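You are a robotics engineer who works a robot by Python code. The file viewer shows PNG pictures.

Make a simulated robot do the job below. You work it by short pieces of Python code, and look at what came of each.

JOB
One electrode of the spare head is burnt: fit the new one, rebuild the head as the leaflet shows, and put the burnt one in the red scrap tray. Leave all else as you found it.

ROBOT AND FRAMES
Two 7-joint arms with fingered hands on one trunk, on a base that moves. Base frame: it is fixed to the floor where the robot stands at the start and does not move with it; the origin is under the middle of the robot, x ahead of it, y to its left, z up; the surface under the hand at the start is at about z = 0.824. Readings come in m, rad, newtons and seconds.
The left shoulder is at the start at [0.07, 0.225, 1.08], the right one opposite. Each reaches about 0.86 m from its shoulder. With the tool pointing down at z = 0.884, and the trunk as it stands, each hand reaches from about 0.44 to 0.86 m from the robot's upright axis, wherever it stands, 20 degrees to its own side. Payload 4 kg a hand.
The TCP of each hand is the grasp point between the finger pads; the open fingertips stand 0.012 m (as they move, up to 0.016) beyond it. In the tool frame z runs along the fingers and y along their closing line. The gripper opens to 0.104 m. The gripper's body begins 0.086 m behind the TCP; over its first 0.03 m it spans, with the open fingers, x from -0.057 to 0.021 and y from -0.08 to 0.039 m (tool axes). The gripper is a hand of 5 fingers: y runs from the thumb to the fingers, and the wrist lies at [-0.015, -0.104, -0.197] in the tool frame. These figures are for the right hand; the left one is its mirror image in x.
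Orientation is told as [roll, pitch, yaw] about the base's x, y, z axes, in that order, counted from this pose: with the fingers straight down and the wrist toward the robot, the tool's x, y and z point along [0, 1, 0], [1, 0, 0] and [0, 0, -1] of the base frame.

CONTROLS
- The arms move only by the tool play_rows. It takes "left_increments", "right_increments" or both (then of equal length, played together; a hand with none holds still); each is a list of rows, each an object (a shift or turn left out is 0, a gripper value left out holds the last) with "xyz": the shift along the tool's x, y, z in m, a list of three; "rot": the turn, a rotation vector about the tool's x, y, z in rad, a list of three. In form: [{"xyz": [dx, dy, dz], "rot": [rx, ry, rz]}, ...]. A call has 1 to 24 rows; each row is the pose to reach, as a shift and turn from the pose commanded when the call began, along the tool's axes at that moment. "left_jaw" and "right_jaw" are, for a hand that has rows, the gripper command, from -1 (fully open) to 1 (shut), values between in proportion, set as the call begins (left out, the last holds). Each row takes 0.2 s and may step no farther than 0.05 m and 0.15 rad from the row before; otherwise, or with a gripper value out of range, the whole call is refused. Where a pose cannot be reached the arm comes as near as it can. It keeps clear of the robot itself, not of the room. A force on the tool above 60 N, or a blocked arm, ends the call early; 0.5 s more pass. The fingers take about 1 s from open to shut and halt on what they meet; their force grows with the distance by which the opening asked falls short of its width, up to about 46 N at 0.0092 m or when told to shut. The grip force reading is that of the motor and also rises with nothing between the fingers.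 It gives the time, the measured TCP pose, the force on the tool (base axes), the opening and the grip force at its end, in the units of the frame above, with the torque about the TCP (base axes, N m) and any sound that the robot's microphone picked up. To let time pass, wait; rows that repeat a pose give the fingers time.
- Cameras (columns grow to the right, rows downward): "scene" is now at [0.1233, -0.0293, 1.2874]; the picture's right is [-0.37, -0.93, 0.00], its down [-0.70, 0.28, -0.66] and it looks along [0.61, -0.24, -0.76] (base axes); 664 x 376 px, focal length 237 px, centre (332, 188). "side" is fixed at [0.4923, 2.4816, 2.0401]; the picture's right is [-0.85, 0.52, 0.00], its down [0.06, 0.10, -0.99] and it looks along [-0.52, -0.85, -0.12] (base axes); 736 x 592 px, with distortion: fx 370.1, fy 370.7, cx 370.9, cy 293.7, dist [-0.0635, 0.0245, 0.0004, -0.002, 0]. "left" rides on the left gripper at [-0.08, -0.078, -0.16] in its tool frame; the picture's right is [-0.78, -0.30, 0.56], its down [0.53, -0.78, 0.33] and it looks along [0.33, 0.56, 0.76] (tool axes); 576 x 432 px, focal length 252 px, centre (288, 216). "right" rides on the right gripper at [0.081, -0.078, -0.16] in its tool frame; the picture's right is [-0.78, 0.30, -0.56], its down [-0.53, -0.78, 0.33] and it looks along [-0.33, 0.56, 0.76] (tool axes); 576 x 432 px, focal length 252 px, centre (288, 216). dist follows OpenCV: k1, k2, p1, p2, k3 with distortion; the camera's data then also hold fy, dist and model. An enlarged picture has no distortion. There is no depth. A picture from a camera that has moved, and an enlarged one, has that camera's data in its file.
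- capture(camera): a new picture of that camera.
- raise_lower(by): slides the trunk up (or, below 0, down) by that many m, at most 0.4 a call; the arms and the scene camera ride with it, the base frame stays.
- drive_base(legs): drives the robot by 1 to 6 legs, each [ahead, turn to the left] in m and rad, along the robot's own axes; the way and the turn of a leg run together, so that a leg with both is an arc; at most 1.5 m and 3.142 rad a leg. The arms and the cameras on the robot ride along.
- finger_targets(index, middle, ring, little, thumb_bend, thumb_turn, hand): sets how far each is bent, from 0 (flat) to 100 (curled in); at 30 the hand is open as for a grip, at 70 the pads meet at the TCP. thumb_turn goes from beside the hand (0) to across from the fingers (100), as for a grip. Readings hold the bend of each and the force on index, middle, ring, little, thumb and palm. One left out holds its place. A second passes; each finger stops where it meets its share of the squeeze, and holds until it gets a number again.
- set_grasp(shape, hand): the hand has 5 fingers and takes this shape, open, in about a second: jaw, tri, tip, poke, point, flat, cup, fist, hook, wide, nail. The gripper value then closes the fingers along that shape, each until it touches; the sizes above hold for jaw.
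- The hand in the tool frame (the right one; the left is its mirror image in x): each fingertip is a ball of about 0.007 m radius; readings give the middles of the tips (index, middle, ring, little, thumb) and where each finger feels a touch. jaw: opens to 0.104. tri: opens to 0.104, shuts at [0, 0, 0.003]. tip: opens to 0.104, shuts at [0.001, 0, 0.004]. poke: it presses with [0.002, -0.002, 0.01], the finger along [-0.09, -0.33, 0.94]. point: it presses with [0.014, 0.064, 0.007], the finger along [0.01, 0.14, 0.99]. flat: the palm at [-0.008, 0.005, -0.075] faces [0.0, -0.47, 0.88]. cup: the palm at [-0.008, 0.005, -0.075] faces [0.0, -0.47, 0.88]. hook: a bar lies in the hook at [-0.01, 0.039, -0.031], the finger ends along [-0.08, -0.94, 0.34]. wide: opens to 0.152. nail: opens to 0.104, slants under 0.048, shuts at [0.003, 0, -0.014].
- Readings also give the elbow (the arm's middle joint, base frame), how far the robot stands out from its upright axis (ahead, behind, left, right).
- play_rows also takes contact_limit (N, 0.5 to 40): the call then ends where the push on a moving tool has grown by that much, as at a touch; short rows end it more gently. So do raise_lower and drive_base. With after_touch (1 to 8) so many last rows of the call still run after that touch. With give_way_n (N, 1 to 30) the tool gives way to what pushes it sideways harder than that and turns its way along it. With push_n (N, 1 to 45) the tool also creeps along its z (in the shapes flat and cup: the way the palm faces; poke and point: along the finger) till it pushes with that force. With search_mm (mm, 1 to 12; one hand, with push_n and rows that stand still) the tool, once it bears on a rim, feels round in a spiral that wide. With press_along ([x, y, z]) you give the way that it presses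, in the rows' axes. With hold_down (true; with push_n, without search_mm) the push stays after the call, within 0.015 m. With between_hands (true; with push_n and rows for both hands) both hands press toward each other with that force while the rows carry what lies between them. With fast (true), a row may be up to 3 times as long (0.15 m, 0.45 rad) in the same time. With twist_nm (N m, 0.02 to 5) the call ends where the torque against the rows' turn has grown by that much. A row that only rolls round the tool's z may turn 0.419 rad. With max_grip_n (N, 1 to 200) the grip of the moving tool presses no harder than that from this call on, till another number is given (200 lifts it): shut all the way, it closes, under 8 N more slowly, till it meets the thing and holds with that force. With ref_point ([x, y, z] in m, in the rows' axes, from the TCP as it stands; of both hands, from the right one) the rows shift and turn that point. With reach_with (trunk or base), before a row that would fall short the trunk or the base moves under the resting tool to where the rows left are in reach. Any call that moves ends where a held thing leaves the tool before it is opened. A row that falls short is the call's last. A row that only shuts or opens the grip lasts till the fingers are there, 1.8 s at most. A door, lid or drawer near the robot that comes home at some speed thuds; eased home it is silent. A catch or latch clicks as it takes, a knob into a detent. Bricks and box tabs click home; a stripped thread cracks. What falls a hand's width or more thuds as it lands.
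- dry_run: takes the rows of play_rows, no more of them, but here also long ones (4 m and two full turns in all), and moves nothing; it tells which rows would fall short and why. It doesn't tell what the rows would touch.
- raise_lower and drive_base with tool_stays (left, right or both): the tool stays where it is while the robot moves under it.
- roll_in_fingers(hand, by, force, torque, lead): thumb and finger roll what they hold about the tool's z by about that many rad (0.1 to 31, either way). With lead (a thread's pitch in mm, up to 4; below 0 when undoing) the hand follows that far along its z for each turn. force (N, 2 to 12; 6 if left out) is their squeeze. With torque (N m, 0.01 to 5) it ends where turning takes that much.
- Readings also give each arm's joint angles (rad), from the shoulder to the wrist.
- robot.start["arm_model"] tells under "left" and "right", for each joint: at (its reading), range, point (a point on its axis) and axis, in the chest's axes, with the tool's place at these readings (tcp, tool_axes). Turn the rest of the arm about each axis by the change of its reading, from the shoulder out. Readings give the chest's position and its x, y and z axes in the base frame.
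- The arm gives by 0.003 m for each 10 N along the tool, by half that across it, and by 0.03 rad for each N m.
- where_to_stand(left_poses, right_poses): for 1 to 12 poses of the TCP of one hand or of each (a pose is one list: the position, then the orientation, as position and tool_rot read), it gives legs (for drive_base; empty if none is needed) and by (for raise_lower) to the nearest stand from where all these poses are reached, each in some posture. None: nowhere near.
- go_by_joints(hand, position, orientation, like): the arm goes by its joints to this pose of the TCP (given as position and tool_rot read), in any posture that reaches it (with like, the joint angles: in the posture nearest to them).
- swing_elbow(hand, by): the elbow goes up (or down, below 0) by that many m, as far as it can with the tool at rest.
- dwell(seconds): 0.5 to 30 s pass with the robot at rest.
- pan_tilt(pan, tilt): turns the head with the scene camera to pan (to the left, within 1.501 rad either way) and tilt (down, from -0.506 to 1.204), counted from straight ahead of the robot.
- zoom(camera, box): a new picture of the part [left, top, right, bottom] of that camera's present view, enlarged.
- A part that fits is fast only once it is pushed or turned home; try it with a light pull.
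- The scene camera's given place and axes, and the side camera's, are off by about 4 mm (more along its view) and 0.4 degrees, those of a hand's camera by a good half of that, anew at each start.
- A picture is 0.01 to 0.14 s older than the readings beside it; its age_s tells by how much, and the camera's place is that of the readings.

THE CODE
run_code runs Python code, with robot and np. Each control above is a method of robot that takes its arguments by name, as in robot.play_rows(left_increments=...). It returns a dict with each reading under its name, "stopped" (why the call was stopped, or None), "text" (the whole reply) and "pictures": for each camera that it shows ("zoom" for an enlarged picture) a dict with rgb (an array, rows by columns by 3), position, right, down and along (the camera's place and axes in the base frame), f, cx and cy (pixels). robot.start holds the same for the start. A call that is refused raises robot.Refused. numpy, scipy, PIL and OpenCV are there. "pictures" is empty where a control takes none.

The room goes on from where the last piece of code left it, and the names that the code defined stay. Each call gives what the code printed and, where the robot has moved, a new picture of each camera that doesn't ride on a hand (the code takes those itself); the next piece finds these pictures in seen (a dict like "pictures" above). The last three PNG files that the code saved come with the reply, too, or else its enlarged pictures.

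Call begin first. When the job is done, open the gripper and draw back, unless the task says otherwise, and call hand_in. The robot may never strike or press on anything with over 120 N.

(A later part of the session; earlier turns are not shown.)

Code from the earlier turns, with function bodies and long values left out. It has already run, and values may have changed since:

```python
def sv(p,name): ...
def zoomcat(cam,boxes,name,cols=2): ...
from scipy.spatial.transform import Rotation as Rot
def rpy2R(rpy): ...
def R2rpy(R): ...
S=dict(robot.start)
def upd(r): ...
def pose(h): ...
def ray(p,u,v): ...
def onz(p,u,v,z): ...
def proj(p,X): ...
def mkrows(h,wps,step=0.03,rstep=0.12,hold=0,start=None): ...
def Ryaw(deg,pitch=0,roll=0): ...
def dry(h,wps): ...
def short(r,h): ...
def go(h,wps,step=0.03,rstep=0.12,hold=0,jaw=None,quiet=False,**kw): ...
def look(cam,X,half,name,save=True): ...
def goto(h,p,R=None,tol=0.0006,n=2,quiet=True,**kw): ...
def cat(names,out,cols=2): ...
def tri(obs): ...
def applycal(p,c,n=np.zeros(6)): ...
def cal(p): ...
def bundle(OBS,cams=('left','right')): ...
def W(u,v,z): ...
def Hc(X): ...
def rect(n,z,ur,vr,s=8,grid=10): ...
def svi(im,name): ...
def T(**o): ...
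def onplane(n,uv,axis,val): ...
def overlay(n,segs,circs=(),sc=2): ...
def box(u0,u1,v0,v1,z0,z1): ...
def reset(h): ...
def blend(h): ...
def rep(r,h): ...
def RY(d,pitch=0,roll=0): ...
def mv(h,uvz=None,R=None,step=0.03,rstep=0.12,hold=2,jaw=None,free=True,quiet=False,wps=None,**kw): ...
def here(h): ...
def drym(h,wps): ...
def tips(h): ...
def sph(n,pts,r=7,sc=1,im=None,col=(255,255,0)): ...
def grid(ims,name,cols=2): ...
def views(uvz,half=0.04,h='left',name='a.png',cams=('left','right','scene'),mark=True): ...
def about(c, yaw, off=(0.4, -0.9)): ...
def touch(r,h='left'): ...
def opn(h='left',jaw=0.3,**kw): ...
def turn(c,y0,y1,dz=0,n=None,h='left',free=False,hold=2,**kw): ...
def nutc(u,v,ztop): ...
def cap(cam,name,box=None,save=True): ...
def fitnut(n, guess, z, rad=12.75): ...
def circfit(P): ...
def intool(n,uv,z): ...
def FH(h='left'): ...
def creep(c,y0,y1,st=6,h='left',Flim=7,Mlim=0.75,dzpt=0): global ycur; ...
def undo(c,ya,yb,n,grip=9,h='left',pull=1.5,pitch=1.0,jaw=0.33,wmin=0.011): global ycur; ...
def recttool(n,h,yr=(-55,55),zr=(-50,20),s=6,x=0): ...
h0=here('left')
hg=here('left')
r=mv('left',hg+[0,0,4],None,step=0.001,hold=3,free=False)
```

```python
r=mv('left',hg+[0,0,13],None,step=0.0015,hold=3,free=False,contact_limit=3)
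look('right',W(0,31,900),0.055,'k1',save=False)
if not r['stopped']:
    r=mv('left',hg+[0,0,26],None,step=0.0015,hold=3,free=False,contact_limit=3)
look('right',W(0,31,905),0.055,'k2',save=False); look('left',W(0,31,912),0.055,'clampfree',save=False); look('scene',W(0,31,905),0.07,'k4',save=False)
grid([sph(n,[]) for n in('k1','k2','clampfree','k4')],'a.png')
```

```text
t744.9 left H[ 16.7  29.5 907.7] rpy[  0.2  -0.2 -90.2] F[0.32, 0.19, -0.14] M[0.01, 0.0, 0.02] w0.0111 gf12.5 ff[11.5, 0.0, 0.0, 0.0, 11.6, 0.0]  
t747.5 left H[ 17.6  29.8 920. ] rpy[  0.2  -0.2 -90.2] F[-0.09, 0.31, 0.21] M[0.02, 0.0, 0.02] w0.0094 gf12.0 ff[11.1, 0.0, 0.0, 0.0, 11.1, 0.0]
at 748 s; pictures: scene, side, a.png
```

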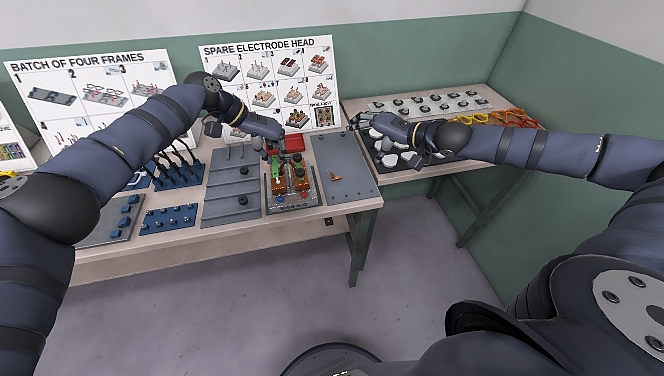

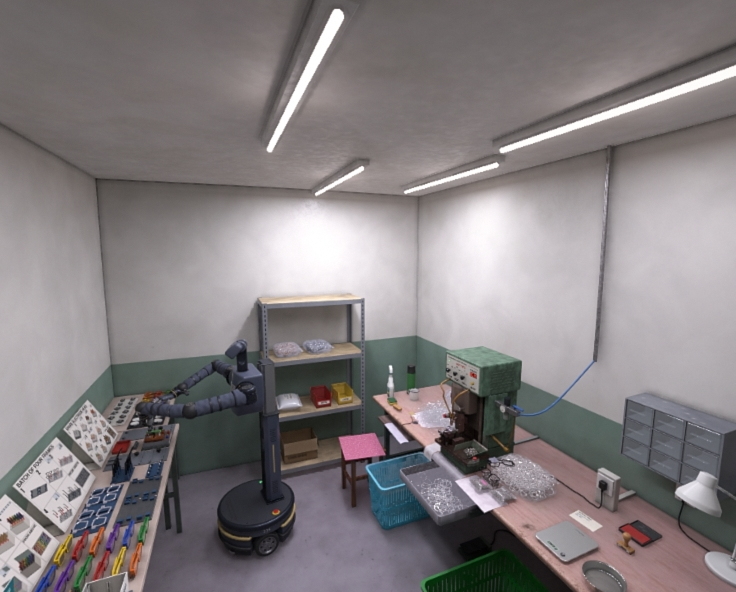

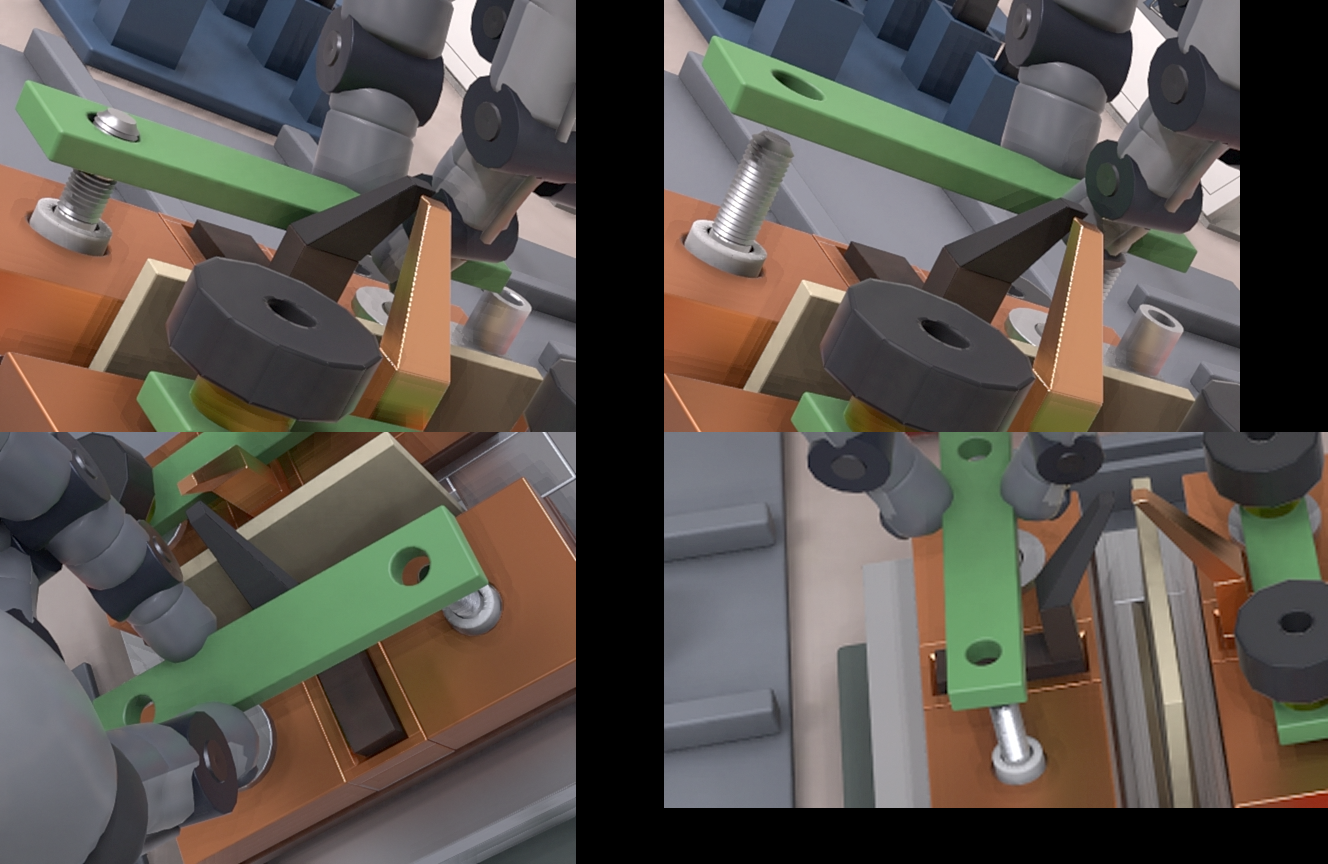

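```python
print(hg)
mv('left',(hg[0],hg[1],955),None,step=0.008,quiet=True)
print(drym('left',[((36,172,955),None),((36,172,840),None)]))
mv('left',(36,172,955),None,step=0.02,quiet=True)
mv('left',(36,172,870),None,step=0.012,contact_limit=3)
look('left',W(20,172,850),0.07,'a1',save=False); look('scene',W(20,172,860),0.14,'a2',save=False)
grid([sph(n,[]) for n in('a1','a2')],'a.png')
svi(rect('a1',832,(-30,70),(130,210),s=5,grid=10),'b.png')
```

```text
[ 17.2  29.7 894.9]
every row is in reach
t755.2 left H[ 36.9 174.4 871.6] rpy[  0.2  -0.2 -90.2] F[0.1, -0.15, -0.06] M[0.0, 0.0, 0.0] w0.0095 gf12.3 ff[11.5, 0.1, 0.0, 0.0, 11.5, 0.0]
at 755 s; pictures: scene, side, a.png, b.png
```

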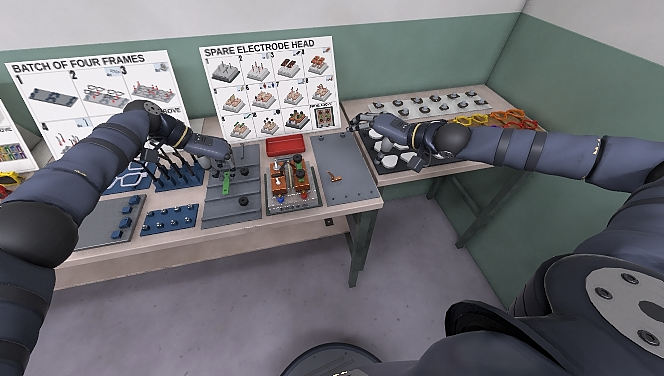

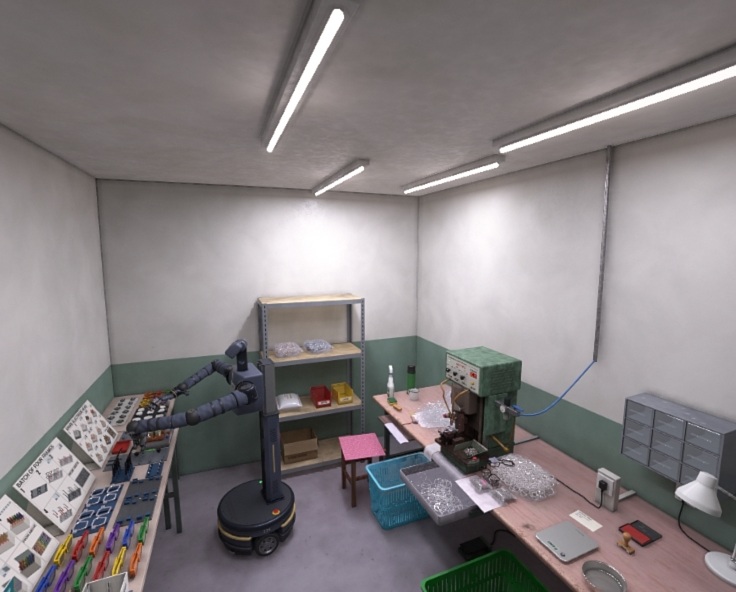

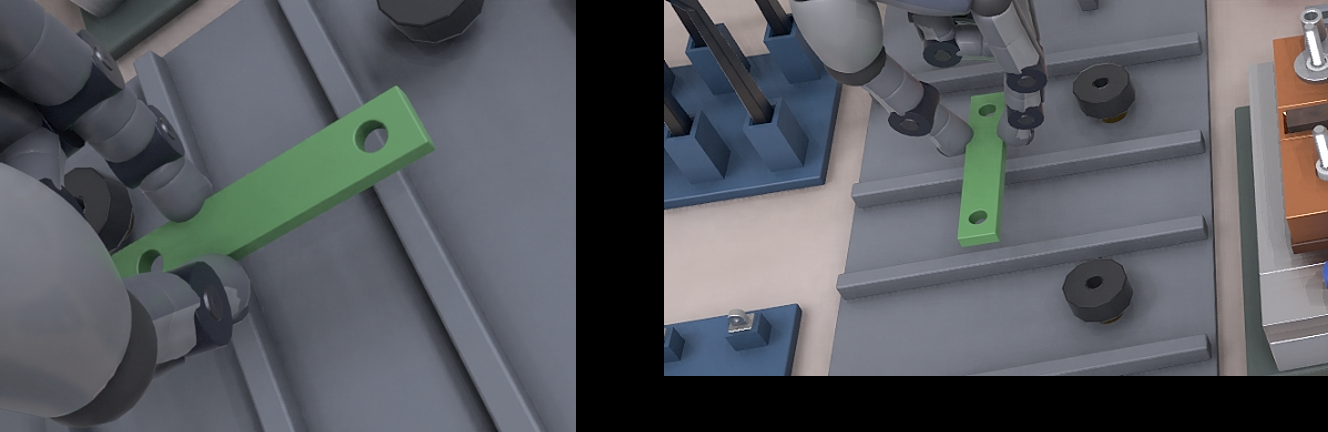

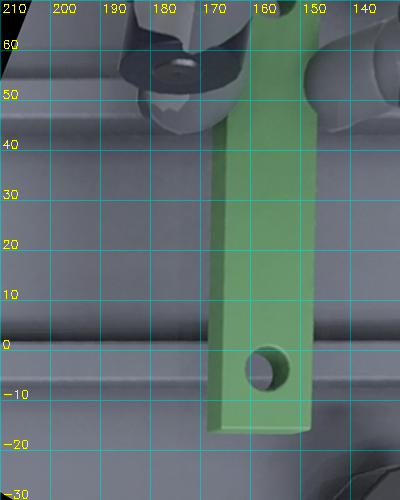

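```python
mv('left',(35.5,172,849),None,step=0.008,contact_limit=2)
r=mv('left',(35.5,172,836),None,step=0.001,contact_limit=1.2,free=False)
r=mv('left',None,None,hold=4,free=False); print(touch(r))
hc=here('left'); print(hc)
look('left',W(20,172,836),0.055,'a1',save=False); look('scene',W(20,172,840),0.07,'a2',save=False)
grid([sph(n,[]) for n in('a1','a2')],'a.png')
```

```text
t756.6 left H[ 34.5 173.5 850. ] rpy[  0.2  -0.2 -90.2] F[0.16, 0.24, -0.22] M[0.0, 0.01, -0.01] w0.0095 gf12.0 ff[11.6, 0.1, 0.0, 0.0, 11.5, 0.0]  
t759.1 left H[ 35.5 172.3 841.5] rpy[  0.2  -0.2 -90.3] F[1.1, -0.2, 0.6] M[-0.01, 0.02, 0.02] w0.0104 gf12.0 ff[11.2, 0.0, 0.0, 0.0, 11.2, 0.0] stopped in row 10 (left hand): the force on the tool changed by as much as was asked; the commanded pose now lies on the row's line, as far along as the tool got ["stopped in row 10 (left hand): the force on the tool changed by as much as was asked; the commanded pose now lies on the row's line, as far along as the tool got"]
t760.2 left H[ 35.5 172.5 841.5] rpy[  0.2  -0.2 -90.2] F[-0.36, -0.31, 0.67] M[-0.03, 0.0, 0.02] w0.0105 gf12.3 ff[11.3, 0.1, 0.0, 0.1, 11.1, 0.0]  
['left_touch: [[-0.0006, 0.0071, 0.0044], -, -, -, [0.0, -0.0081, 0.0026]]']
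[ 35.5 172.3 841.5]
at 760 s; pictures: scene, side, a.png
```

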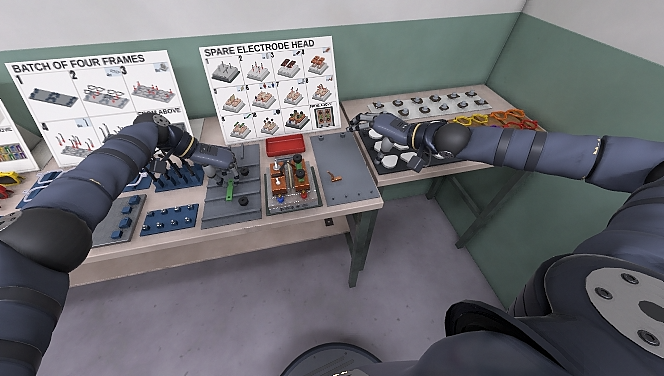

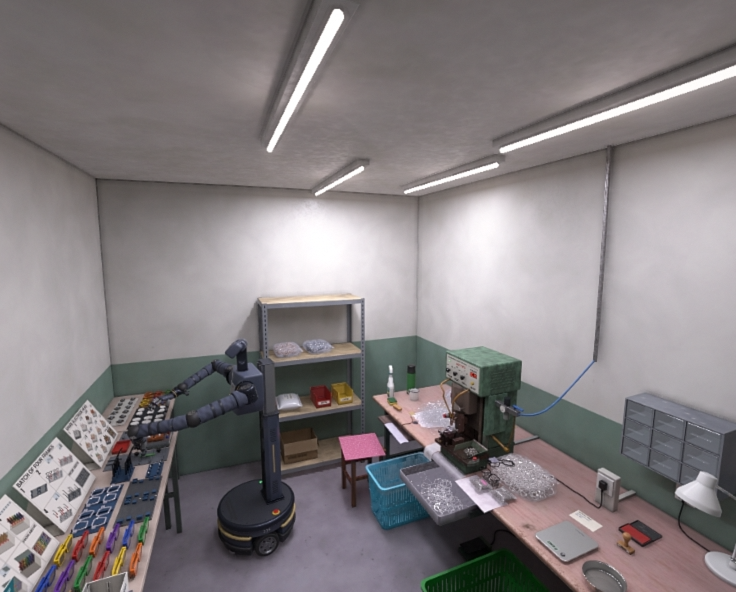

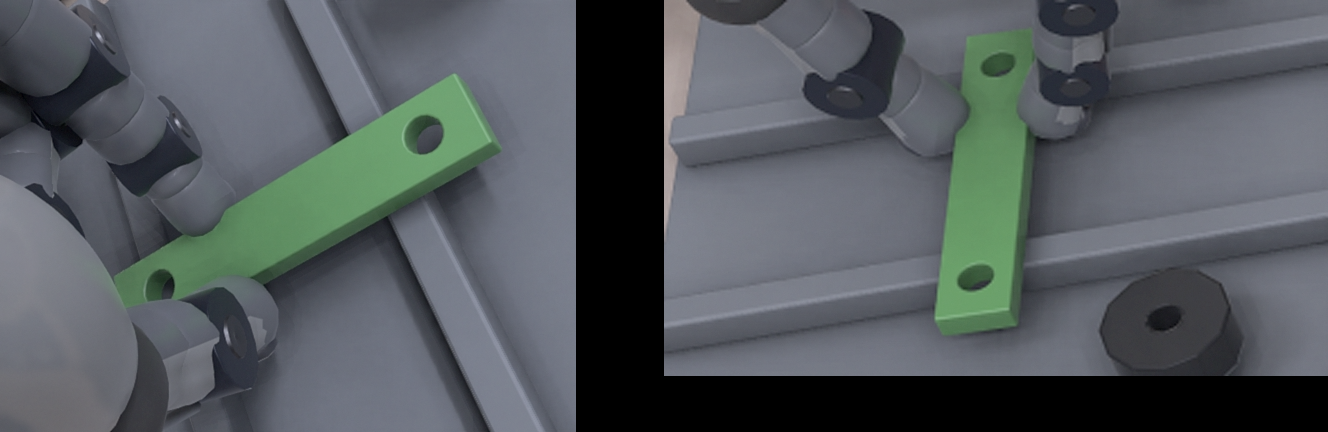

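```python
mv('left',None,None,jaw=0.7,hold=3,free=False,quiet=True)
mv('left',None,None,jaw=0.58,hold=3,free=False,quiet=True)
mv('left',(hc[0],hc[1],875),None,step=0.006)
look('left',W(20,172,836),0.055,'clampdown',save=False)
mv('left',(30,150,965),None,quiet=True)
mv('left',(1,19.3,965),RY(0),jaw=0.64)
mv('left',(1,19.3,940),None,step=0.01)
print(np.array(S['left_fingertips'])[[0,4]].tolist())
look('left',W(0,25,895),0.05,'a1',save=False); look('right',W(0,25,915),0.06,'a2',save=False)
def elec(u=0,vh=16.2,zb=878,ang=0):
    # electrode wire model, heel at (u,vh), foot along +v turned by ang
    segs=box(-4.8,4.8,0,31,0,7.5)+box(-4.8,4.8,0,6.3,7.5,23.3)
    tip=[(-2,-14.3,47.5),(2,-14.3,47.5),(2,-11,47.5),(-2,-11,47.5),(-2,-14.3,47.5)]; top=[(-4.8,0,23.3),(4.8,0,23.3),(4.8,6.3,23.3),(-4.8,6.3,23.3)]
    segs+=[tip]+[[a,b] for a,b in zip(top,tip)]
    Rz=Rot.from_euler('z',ang,degrees=True).as_matrix()
    return [[tuple(Rz@np.array(p)+[u,vh,zb]) for p in s] for s in segs]
grid([overlay('a1',elec(),[(u,31,906.5,2.2) for u in(-30,30)],1),overlay('a2',elec(),[(u,31,906.5,2.2) for u in(-30,30)],1),sph('clampdown',[])],'a.png')
```

```text
t764.7 left H[ 35.7 171.6 874.2] rpy[  0.2  -0.2 -90.2] F[0.28, 0.15, -0.04] M[-0.04, -0.01, -0.03] w0.0208 gf0.1 ff[0.1, 0.1, 0.0, 0.1, 0.1, 0.0]  
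t769.8 left H[7.000e-01 1.950e+01 9.664e+02] rpy[-0.  -0.2  0.1] F[0.22, 0.09, -0.04] M[0.03, 0.0, 0.03] w0.0195 gf0.1 ff[0.1, 0.1, 0.0, 0.0, 0.0, 0.0]  
t770.8 left H[2.000e-01 1.860e+01 9.398e+02] rpy[ 0.  -0.2  0. ] F[-0.08, 0.26, -0.03] M[0.01, -0.04, -0.03] w0.0195 gf0.0 ff[0.0, 0.0, 0.0, 0.0, 0.0, 0.0]  
[[-0.0002, 0.0163, 0.0038], [0.0002, -0.0162, 0.0027]]
at 771 s; pictures: scene, side, a.png
```

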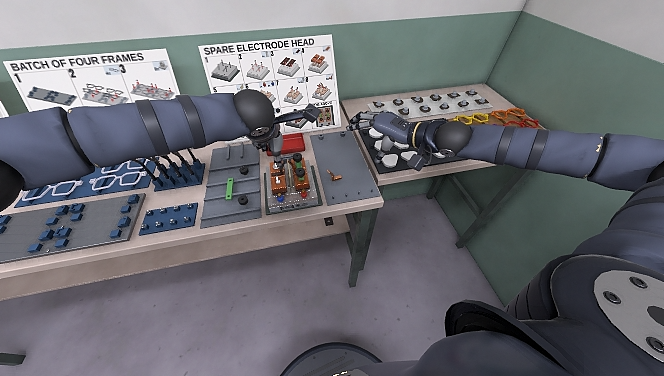

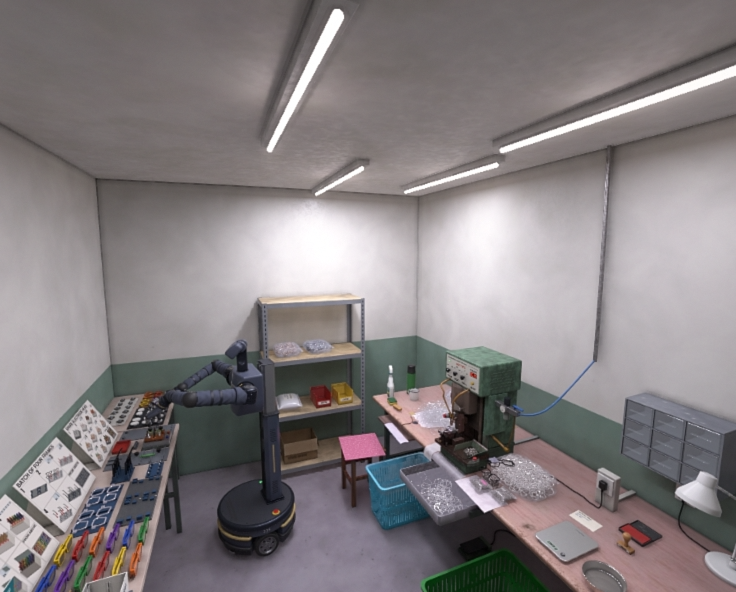

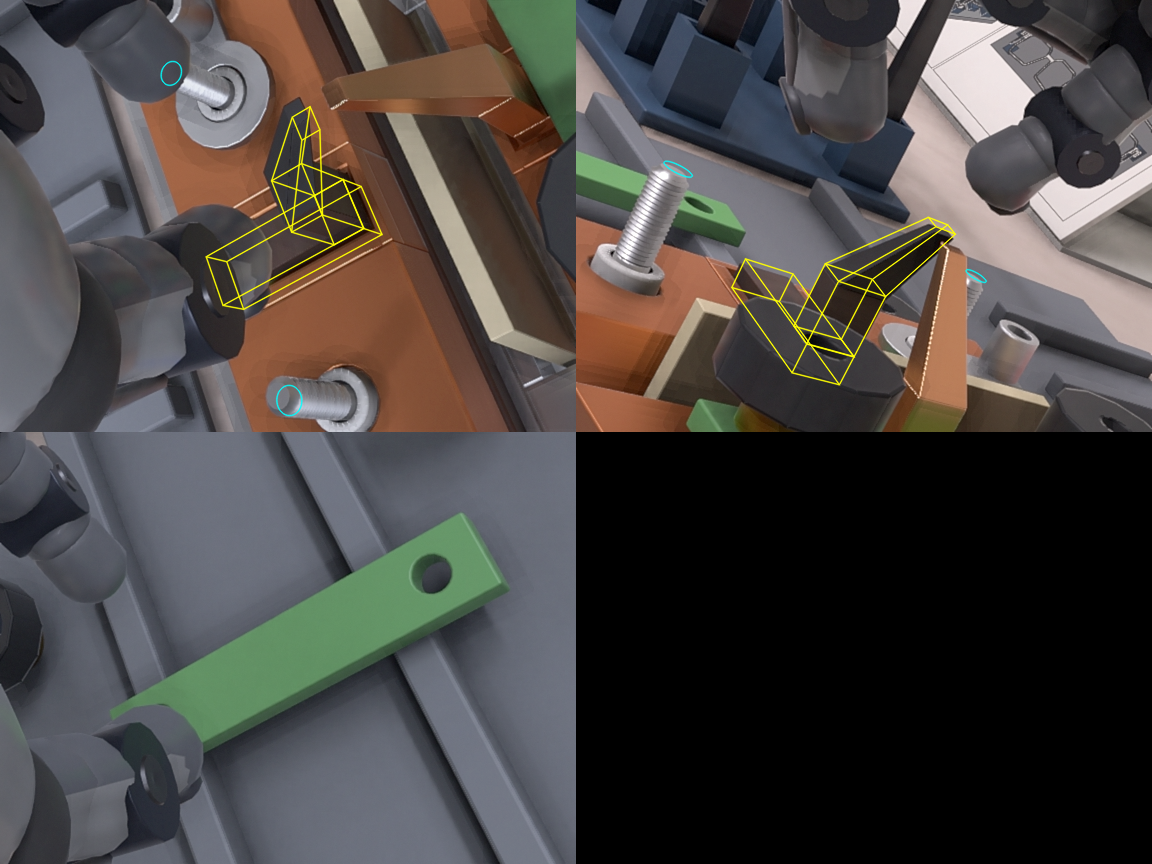

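```python
r=mv('left',(0.7,19.3,915),None,step=0.004,contact_limit=1.5)
if not r['stopped']: r=mv('left',(0.7,19.3,902),None,step=0.0015,contact_limit=1.5)
views((0,22,897),half=0.04)
```

```text
t772.8 left H[  0.   20.5 915.5] rpy[ 0.  -0.2  0. ] F[0.07, -0.34, -0.06] M[0.02, -0.01, 0.0] w0.0195 gf0.0 ff[0.1, 0.0, 0.0, 0.0, 0.0, 0.1]  
t775.2 left H[9.000e-01 1.960e+01 9.015e+02] rpy[ 0.  -0.2  0. ] F[-0.19, 0.17, 0.31] M[-0.03, 0.04, 0.04] w0.0195 gf0.0 ff[0.0, 0.0, 0.1, 0.0, 0.0, 0.0]
at 775 s; pictures: scene, side, a.png
```

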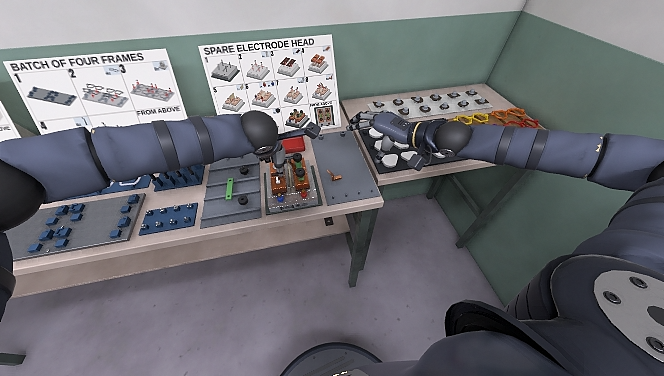

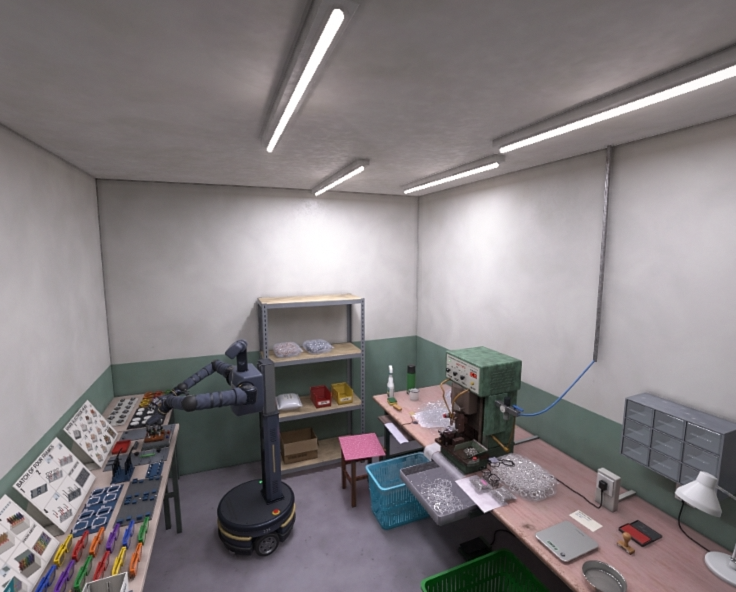

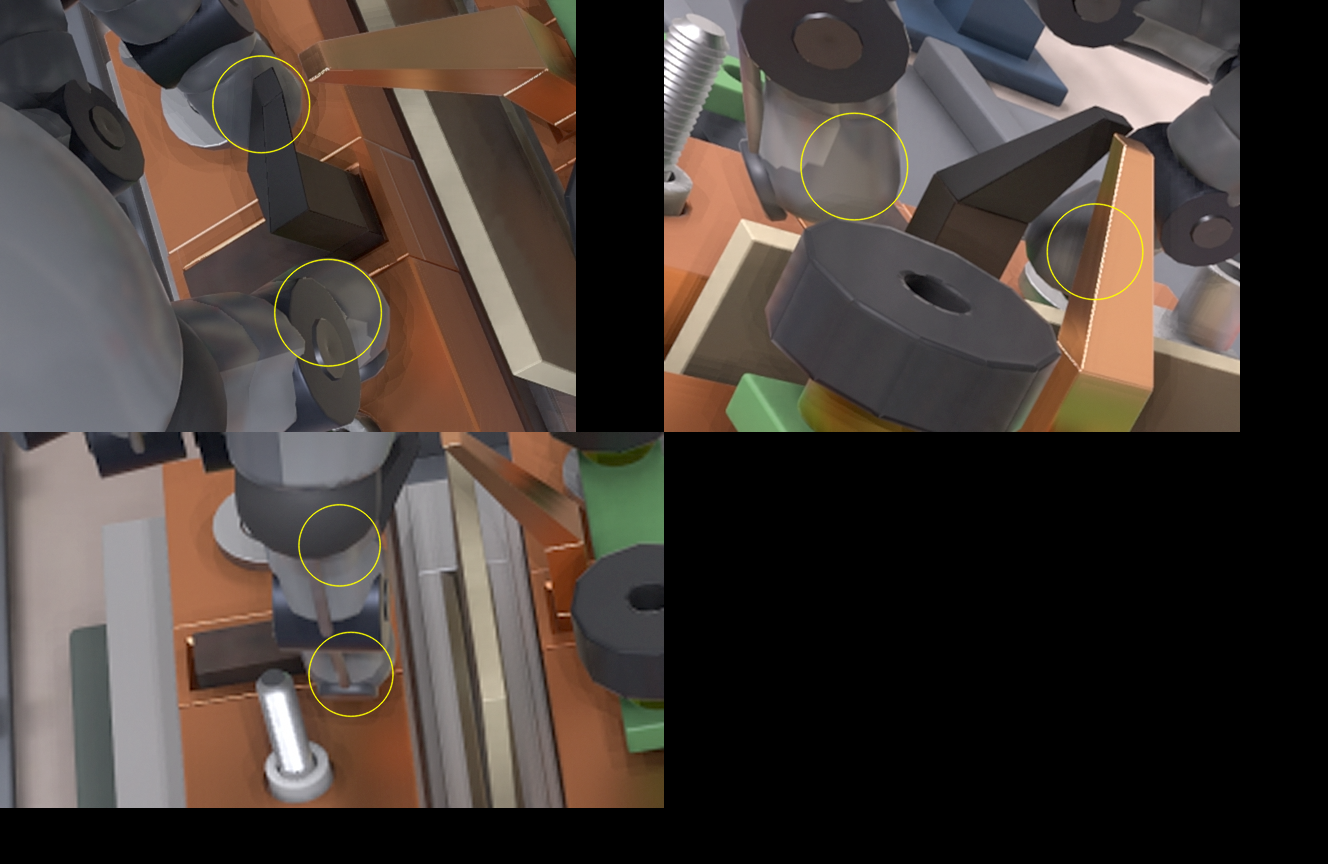

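```python
he=here('left'); print(he)
look('left',W(0,24,897),0.04,'seat_open',save=False)
r=mv('left',None,None,jaw=1,max_grip_n=10,hold=6,free=False); print(touch(r),np.array(S['left_fingertips'])[[0,4]].tolist())
look('left',W(0,24,897),0.04,'seat_grip',save=False)
r=mv('left',he+[0,0,8],None,step=0.001,contact_limit=3,free=False); print(touch(r))
look('left',W(0,24,905),0.04,'seat_up',save=False); look('right',W(0,24,905),0.04,'a1',save=False); look('scene',W(0,24,895),0.05,'a2',save=False)
grid([sph(n,[]) for n in('seat_grip','seat_up','a1','a2')],'a.png')
```

```text
[7.000e-01 1.930e+01 9.019e+02]
t777.6 left H[9.000e-01 1.960e+01 9.016e+02] rpy[ 0.  -0.2  0. ] F[-0.03, 0.07, 0.07] M[0.0, -0.02, 0.02] w0.0082 gf9.9 ff[8.9, 0.1, 0.0, 0.0, 9.0, 0.0]  
['left_touch: [[-0.0009, 0.0071, 0.003], -, -, -, [-0.0005, -0.0027, 0.0033]]'] [[-0.0009, 0.011, 0.0042], [0.0003, -0.0094, 0.0024]]
t779.9 left H[-2.000e-01  1.850e+01  9.095e+02] rpy[ 0.  -0.2  0. ] F[0.05, 0.17, -0.24] M[0.0, -0.02, -0.03] w0.0082 gf9.9 ff[9.0, 0.0, 0.0, 0.0, 8.9, 0.0]  
['left_touch: [[-0.0009, 0.0064, 0.0027], -, -, -, [0.0001, -0.0028, 0.0033]]']
at 780 s; pictures: scene, side, a.png
```

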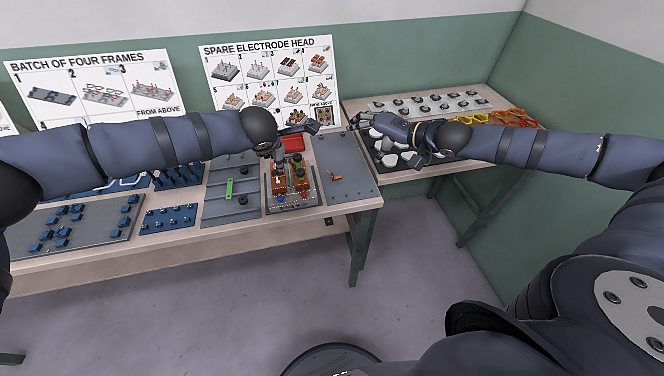

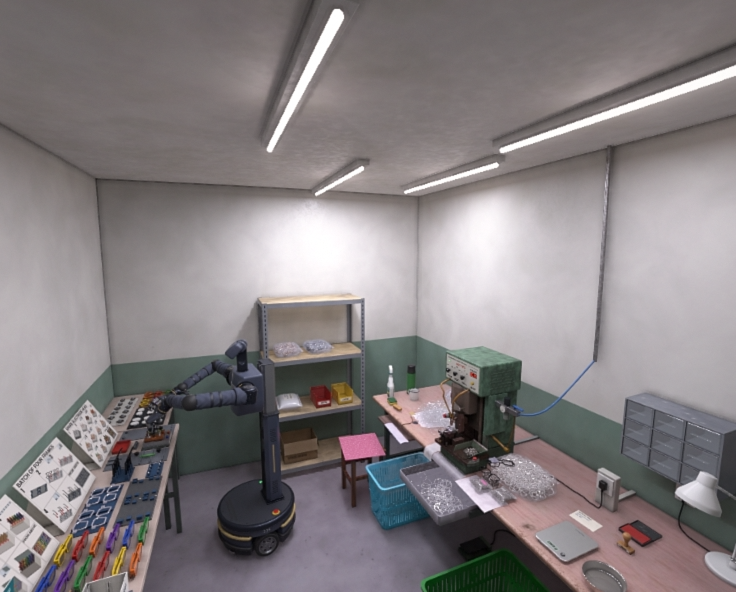

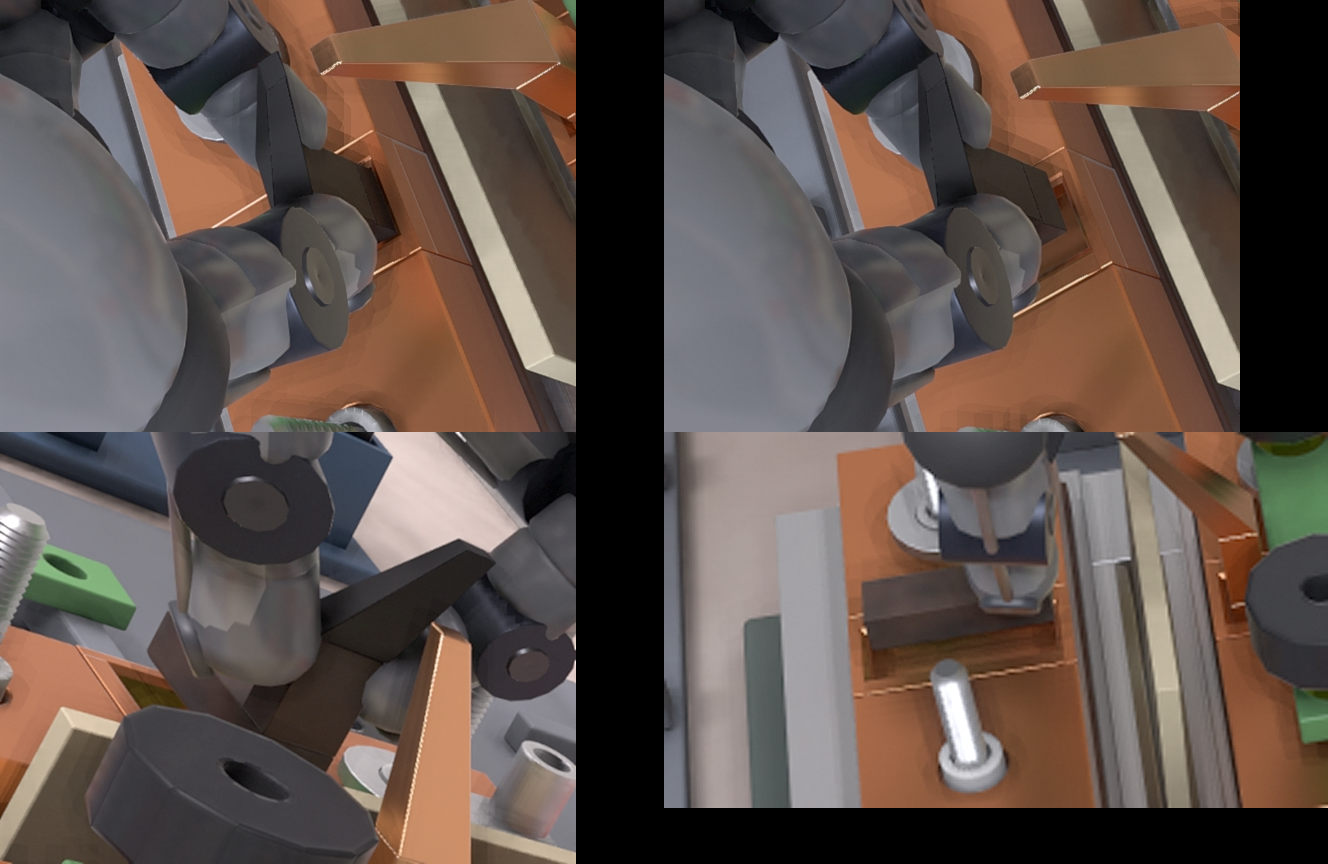

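```python
mv('left',he+[0,0,25],None,step=0.003,contact_limit=3,quiet=True)
mv('left',he+[0,0,75],None,step=0.01,quiet=True)
print(drym('left',[((120,10,975),RY(0)),((185,-5,900),RY(0)),((185,-5,848),None)]))
mv('left',(100,40,980),RY(0))
cap('left','t1',save=False); look('left',W(190,0,835),0.11,'t2',save=False); look('scene',W(190,0,835),0.12,'t3',save=False)
grid([sph(n,[]) for n in('t1','t2','t3')],'a.png')
svi(np.hstack([rect(n,z,(130,300),(-90,90),s=2.5,grid=20) for n,z in(('t1',822),('t1',842),('rd',842))]),'b.png')
```

```text
left hand would fall short: row 3, 4, 5 (row 3: the arm is stretched; short by 0.014 m and 0.0 rad; no clear posture reaches the last pose from here; it does with the base 0.1 m ahead and 0.0 to the left and the trunk moved by -0.15; with reach_with the robot looks for a place from which the rows are in reach)
t784.8 left H[ 97.3  40.6 981. ] rpy[ 0.   0.3 -0. ] F[1.16, 0.01, -0.46] M[-0.03, -0.01, 0.0] w0.0076 gf10.1 ff[9.0, 0.1, 0.1, 0.0, 8.8, 0.1]
at 785 s; pictures: scene, side, a.png, b.png
```

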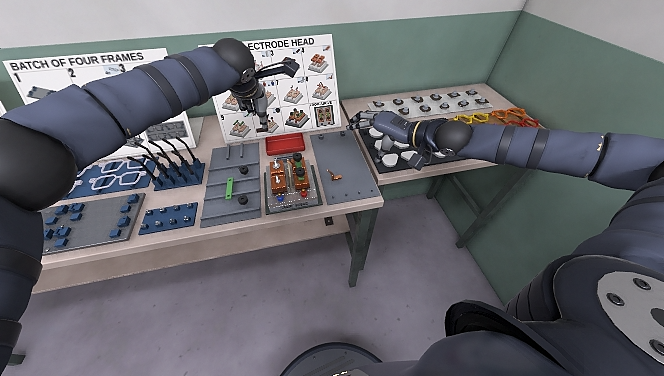

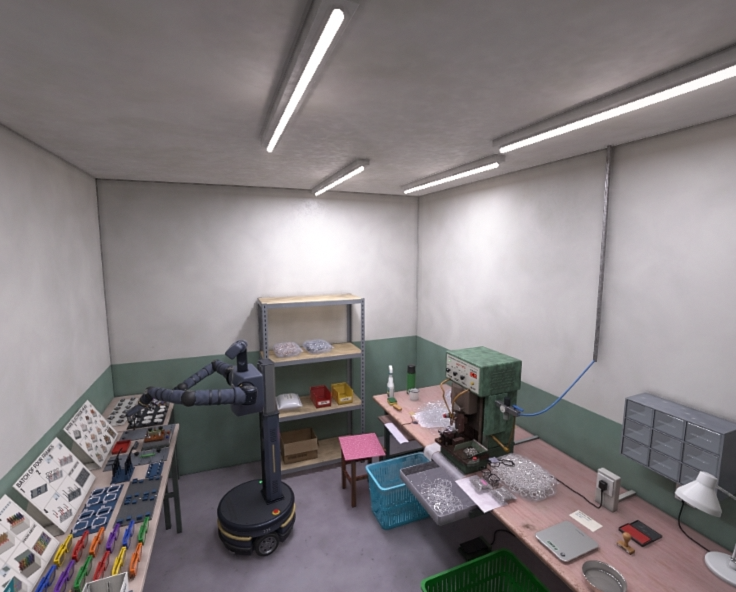

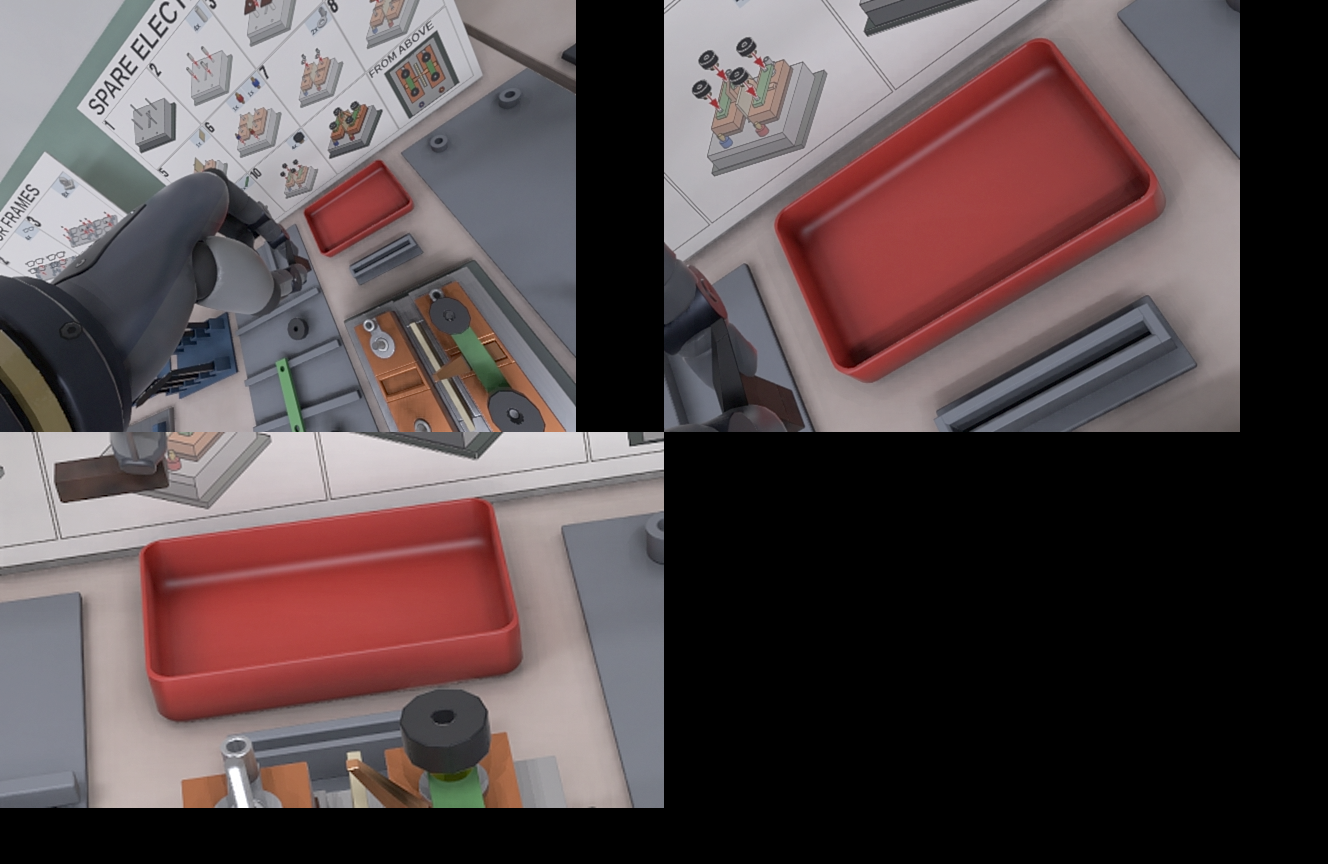

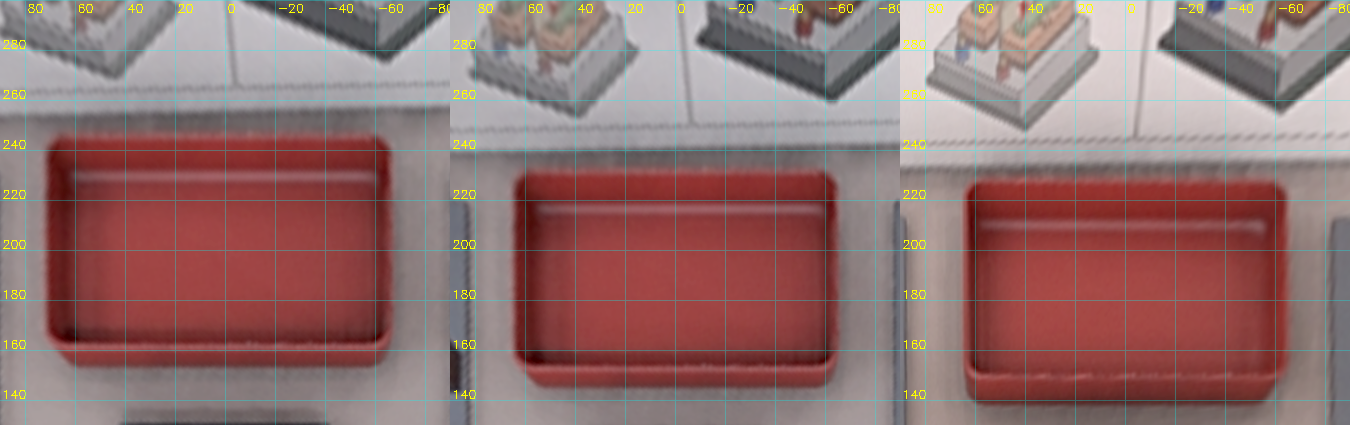

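```python
print(S['chest position'],S['left_joint angles'])
for (u,v,yw,pt) in[(185,20,0,0),(185,20,-20,0),(180,20,-20,0),(180,20,-20,-8),(180,20,0,-8)]:
    print(u,v,yw,pt,drym('left',[((u,v,920),RY(yw,pt)),((u,v,846),None)])[:260])
```

```text
[-0.0831, 0.0003, 1.1436] [1.709, 0.005, -1.714, 0.965, 1.271, -1.1, 0.913]
185 20 0 0 left hand would fall short: row 2, 3 (row 2: the arm is stretched; short by 0.039 m and 0.0 rad; no clear posture reaches the last pose from here; it does with the base 0.1 m ahead and 0.0 to the left; with reach_with the robot looks for a place from which the
185 20 -20 0 left hand would fall short: row 2, 3 (row 2: the arm is stretched; short by 0.038 m and 0.122 rad; no clear posture reaches the last pose from here; it does with the base 0.1 m ahead and 0.0 to the left; with reach_with the robot looks for a place from which t
180 20 -20 0 left hand would fall short: row 2, 3 (row 2: the arm is stretched; short by 0.033 m and 0.105 rad; no clear posture reaches the last pose from here; it does with the base 0.1 m ahead and 0.0 to the left; with reach_with the robot looks for a place from which t
180 20 -20 -8 left hand would fall short: row 2, 3 (row 2: the arm is stretched; short by 0.007 m and 0.017 rad; no clear posture reaches the last pose from here; it does with the base 0.1 m ahead and 0.0 to the left; with reach_with the robot looks for a place from which t
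180 20 0 -8 left hand would fall short: row 2, 3 (row 2: joint 2 at its end (1 is at the shoulder); short by 0.007 m and 0.017 rad; no clear posture reaches the last pose from here; it does with the base 0.1 m ahead and 0.0 to the left; with reach_with the robot looks for
at 785 s; pictures: scene, side
```

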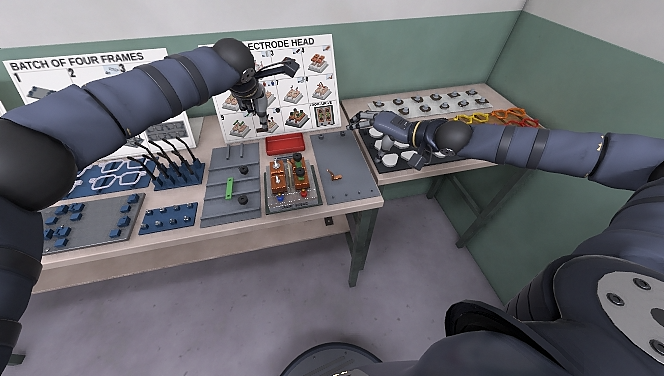

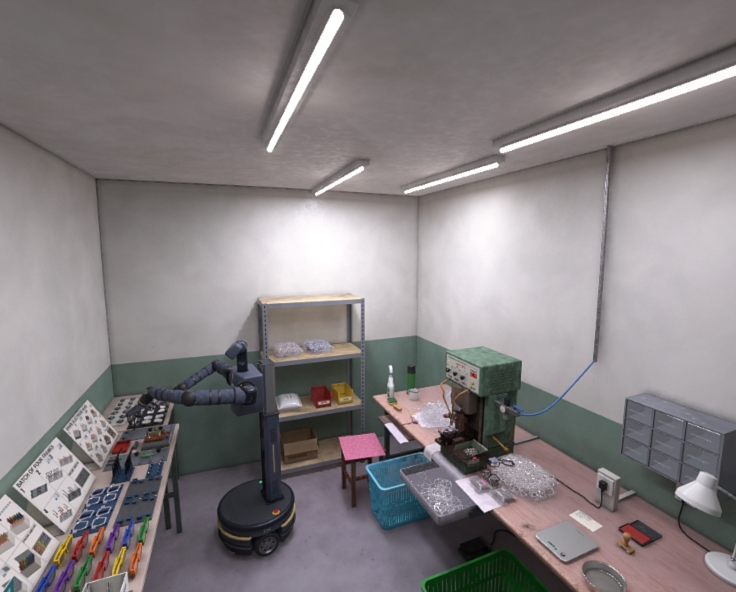

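```python
mv('left',(20,60,990),RY(0),quiet=True)
reset('right'); mv('right',(-50,-260,1000),RY(10))
r=upd(robot.drive_base(legs=[[0.07,-0.08]])); rep(r,'left'); print(r['robot x, y, heading'],r['stopped'])
reset('left'); reset('right'); print(here('left'),here('right'))
for (u,v,yw,pt) in[(188,0,0,0),(185,15,0,0)]:
    print(u,v,yw,pt,drym('left',[((u,v,920),RY(yw,pt)),((u,v,846),None)])[:260])
E0=(-2.7,-124.2)
for y in(50,60,70,80,-110,-130,-150,-180):
    print('R',y,drym('right',[((*E0,900),RY(7)),((*E0,847),None)]+[((*E0,847),RY(7+(y-7)*k/3)) for k in(1,2,3)])[:170])
for y in(40,55,70,-100,-110,-120):
    print('L',y,drym('left',[((0,-150,980),RY(0)),((0,-150,900),RY(y)),((0,-150,847),None)])[:170])
```

```text
t788.3 right H[ -49.9 -261.2  998.2] rpy[ 0.1 -0.1 10. ] F[-0.14, -0.09, 0.07] M[-0.02, 0.01, 0.01] w0.1038 gf0.0 ff[0.0, 0.0, 0.0, 0.0, 0.0, 0.0]  
t790.0 left H[ 92.4  18.9 987.1] rpy[ 0.1  0.  -4.6] F[0.3, 0.1, -0.2] M[-0.02, 0.02, 0.0] w0.0077 gf10.0 ff[8.3, 0.0, 0.0, 0.1, 8.3, 0.0]  
[-0.0121, -0.005, -0.086] None
[ 92.4  18.9 987.1] [  -4.2 -295.3  999.2]
188 0 0 0 every row is in reach
185 15 0 0 every row is in reach
R 50 every row is in reach
R 60 right hand would fall short: row 9 (row 9: joint 7 at its end (1 is at the shoulder); short by 0.0 m and 0.07 rad; another posture of the arm reaches the last pose; with 
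R 70 right hand would fall short: row 8, 9 (row 8: joint 7 at its end (1 is at the shoulder); short by 0.0 m and 0.07 rad; another posture of the arm reaches the last pose; wi
R 80 right hand would fall short: row 8, 9 (row 8: joint 7 at its end (1 is at the shoulder); short by 0.001 m and 0.209 rad; another posture of the arm reaches the last pose;
R -110 every row is in reach
R -130 right hand would fall short: row 12 (row 12: the arm would meet the other arm; short by 0.0 m and 0.279 rad; the last pose is in reach with the trunk moved by 0.05 m; wit
R -150 right hand would fall short: row 13, 14, 15 (row 13: the arm would meet the other arm; short by 0.0 m and 0.157 rad; another posture of the arm reaches the last pose; wit
R -180 right hand would fall short: row 11, 12, 13, 14, 15 (row 11: the arm would meet the other arm; short by 0.0 m and 0.052 rad; another posture of the arm reaches the last p
L 40 left hand would fall short: row 5, 6 (row 5: the arm would meet the robot's body; short by 0.024 m and 0.209 rad; no clear posture reaches the last pose from here; it doe
L 55 left hand would fall short: row 5, 6, 7 (row 5: the arm would meet the robot's body; short by 0.02 m and 0.227 rad; no clear posture reaches the last pose from here; it d
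L 70 left hand would fall short: row 5, 6, 7, 8 (row 5: the arm would meet the robot's body; short by 0.016 m and 0.244 rad; no clear posture reaches the last pose from here; 
L -100 every row is in reach
L -110 every row is in reach
L -120 every row is in reach
at 790 s; pictures: scene, side
```

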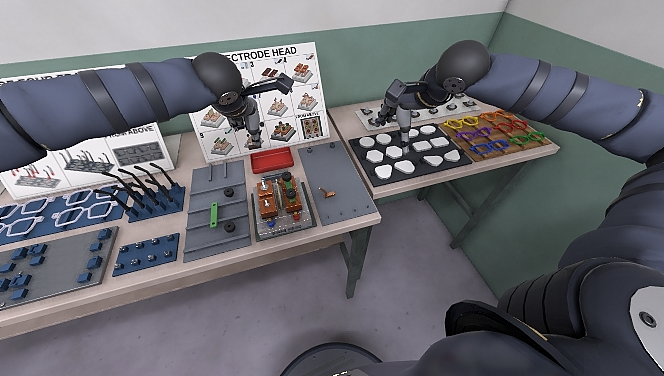

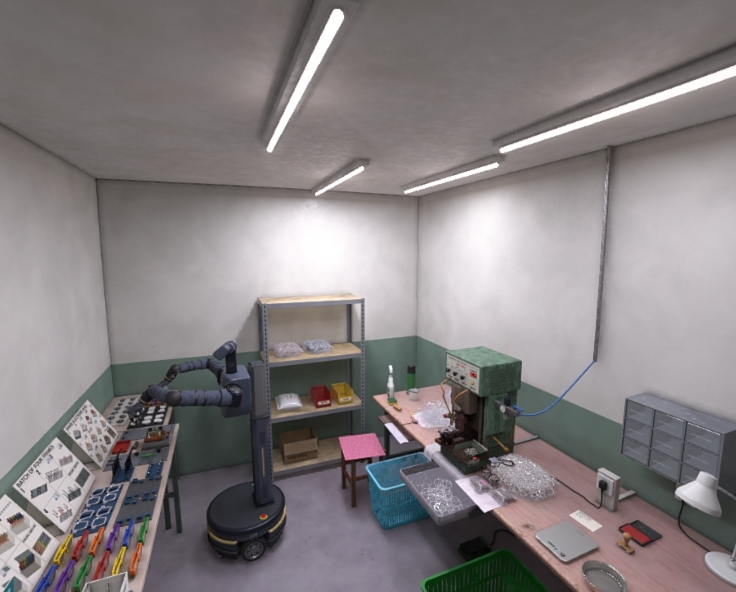

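```python
mv('left',(190,-5,960),RY(0),step=0.02,quiet=True)
mv('left',(190,-5,885),None,step=0.01,contact_limit=2)
look('left',W(190,0,840),0.09,'t2',save=False); look('scene',W(190,0,860),0.12,'t3',save=False); cap('right','t4',save=False)
grid([sph(n,[]) for n in('t2','t3','t4')]+[rect('t2',842,(130,260),(-80,80),s=3,grid=20)],'a.png')
```

```text
t795.5 left H[189.6  -5.1 885.5] rpy[-0.1  0.1  0. ] F[-0.07, 0.21, -0.37] M[0.01, -0.04, 0.02] w0.0077 gf9.9 ff[8.2, 0.1, 0.0, 0.0, 8.3, 0.0]
at 796 s; pictures: scene, side, a.png
```

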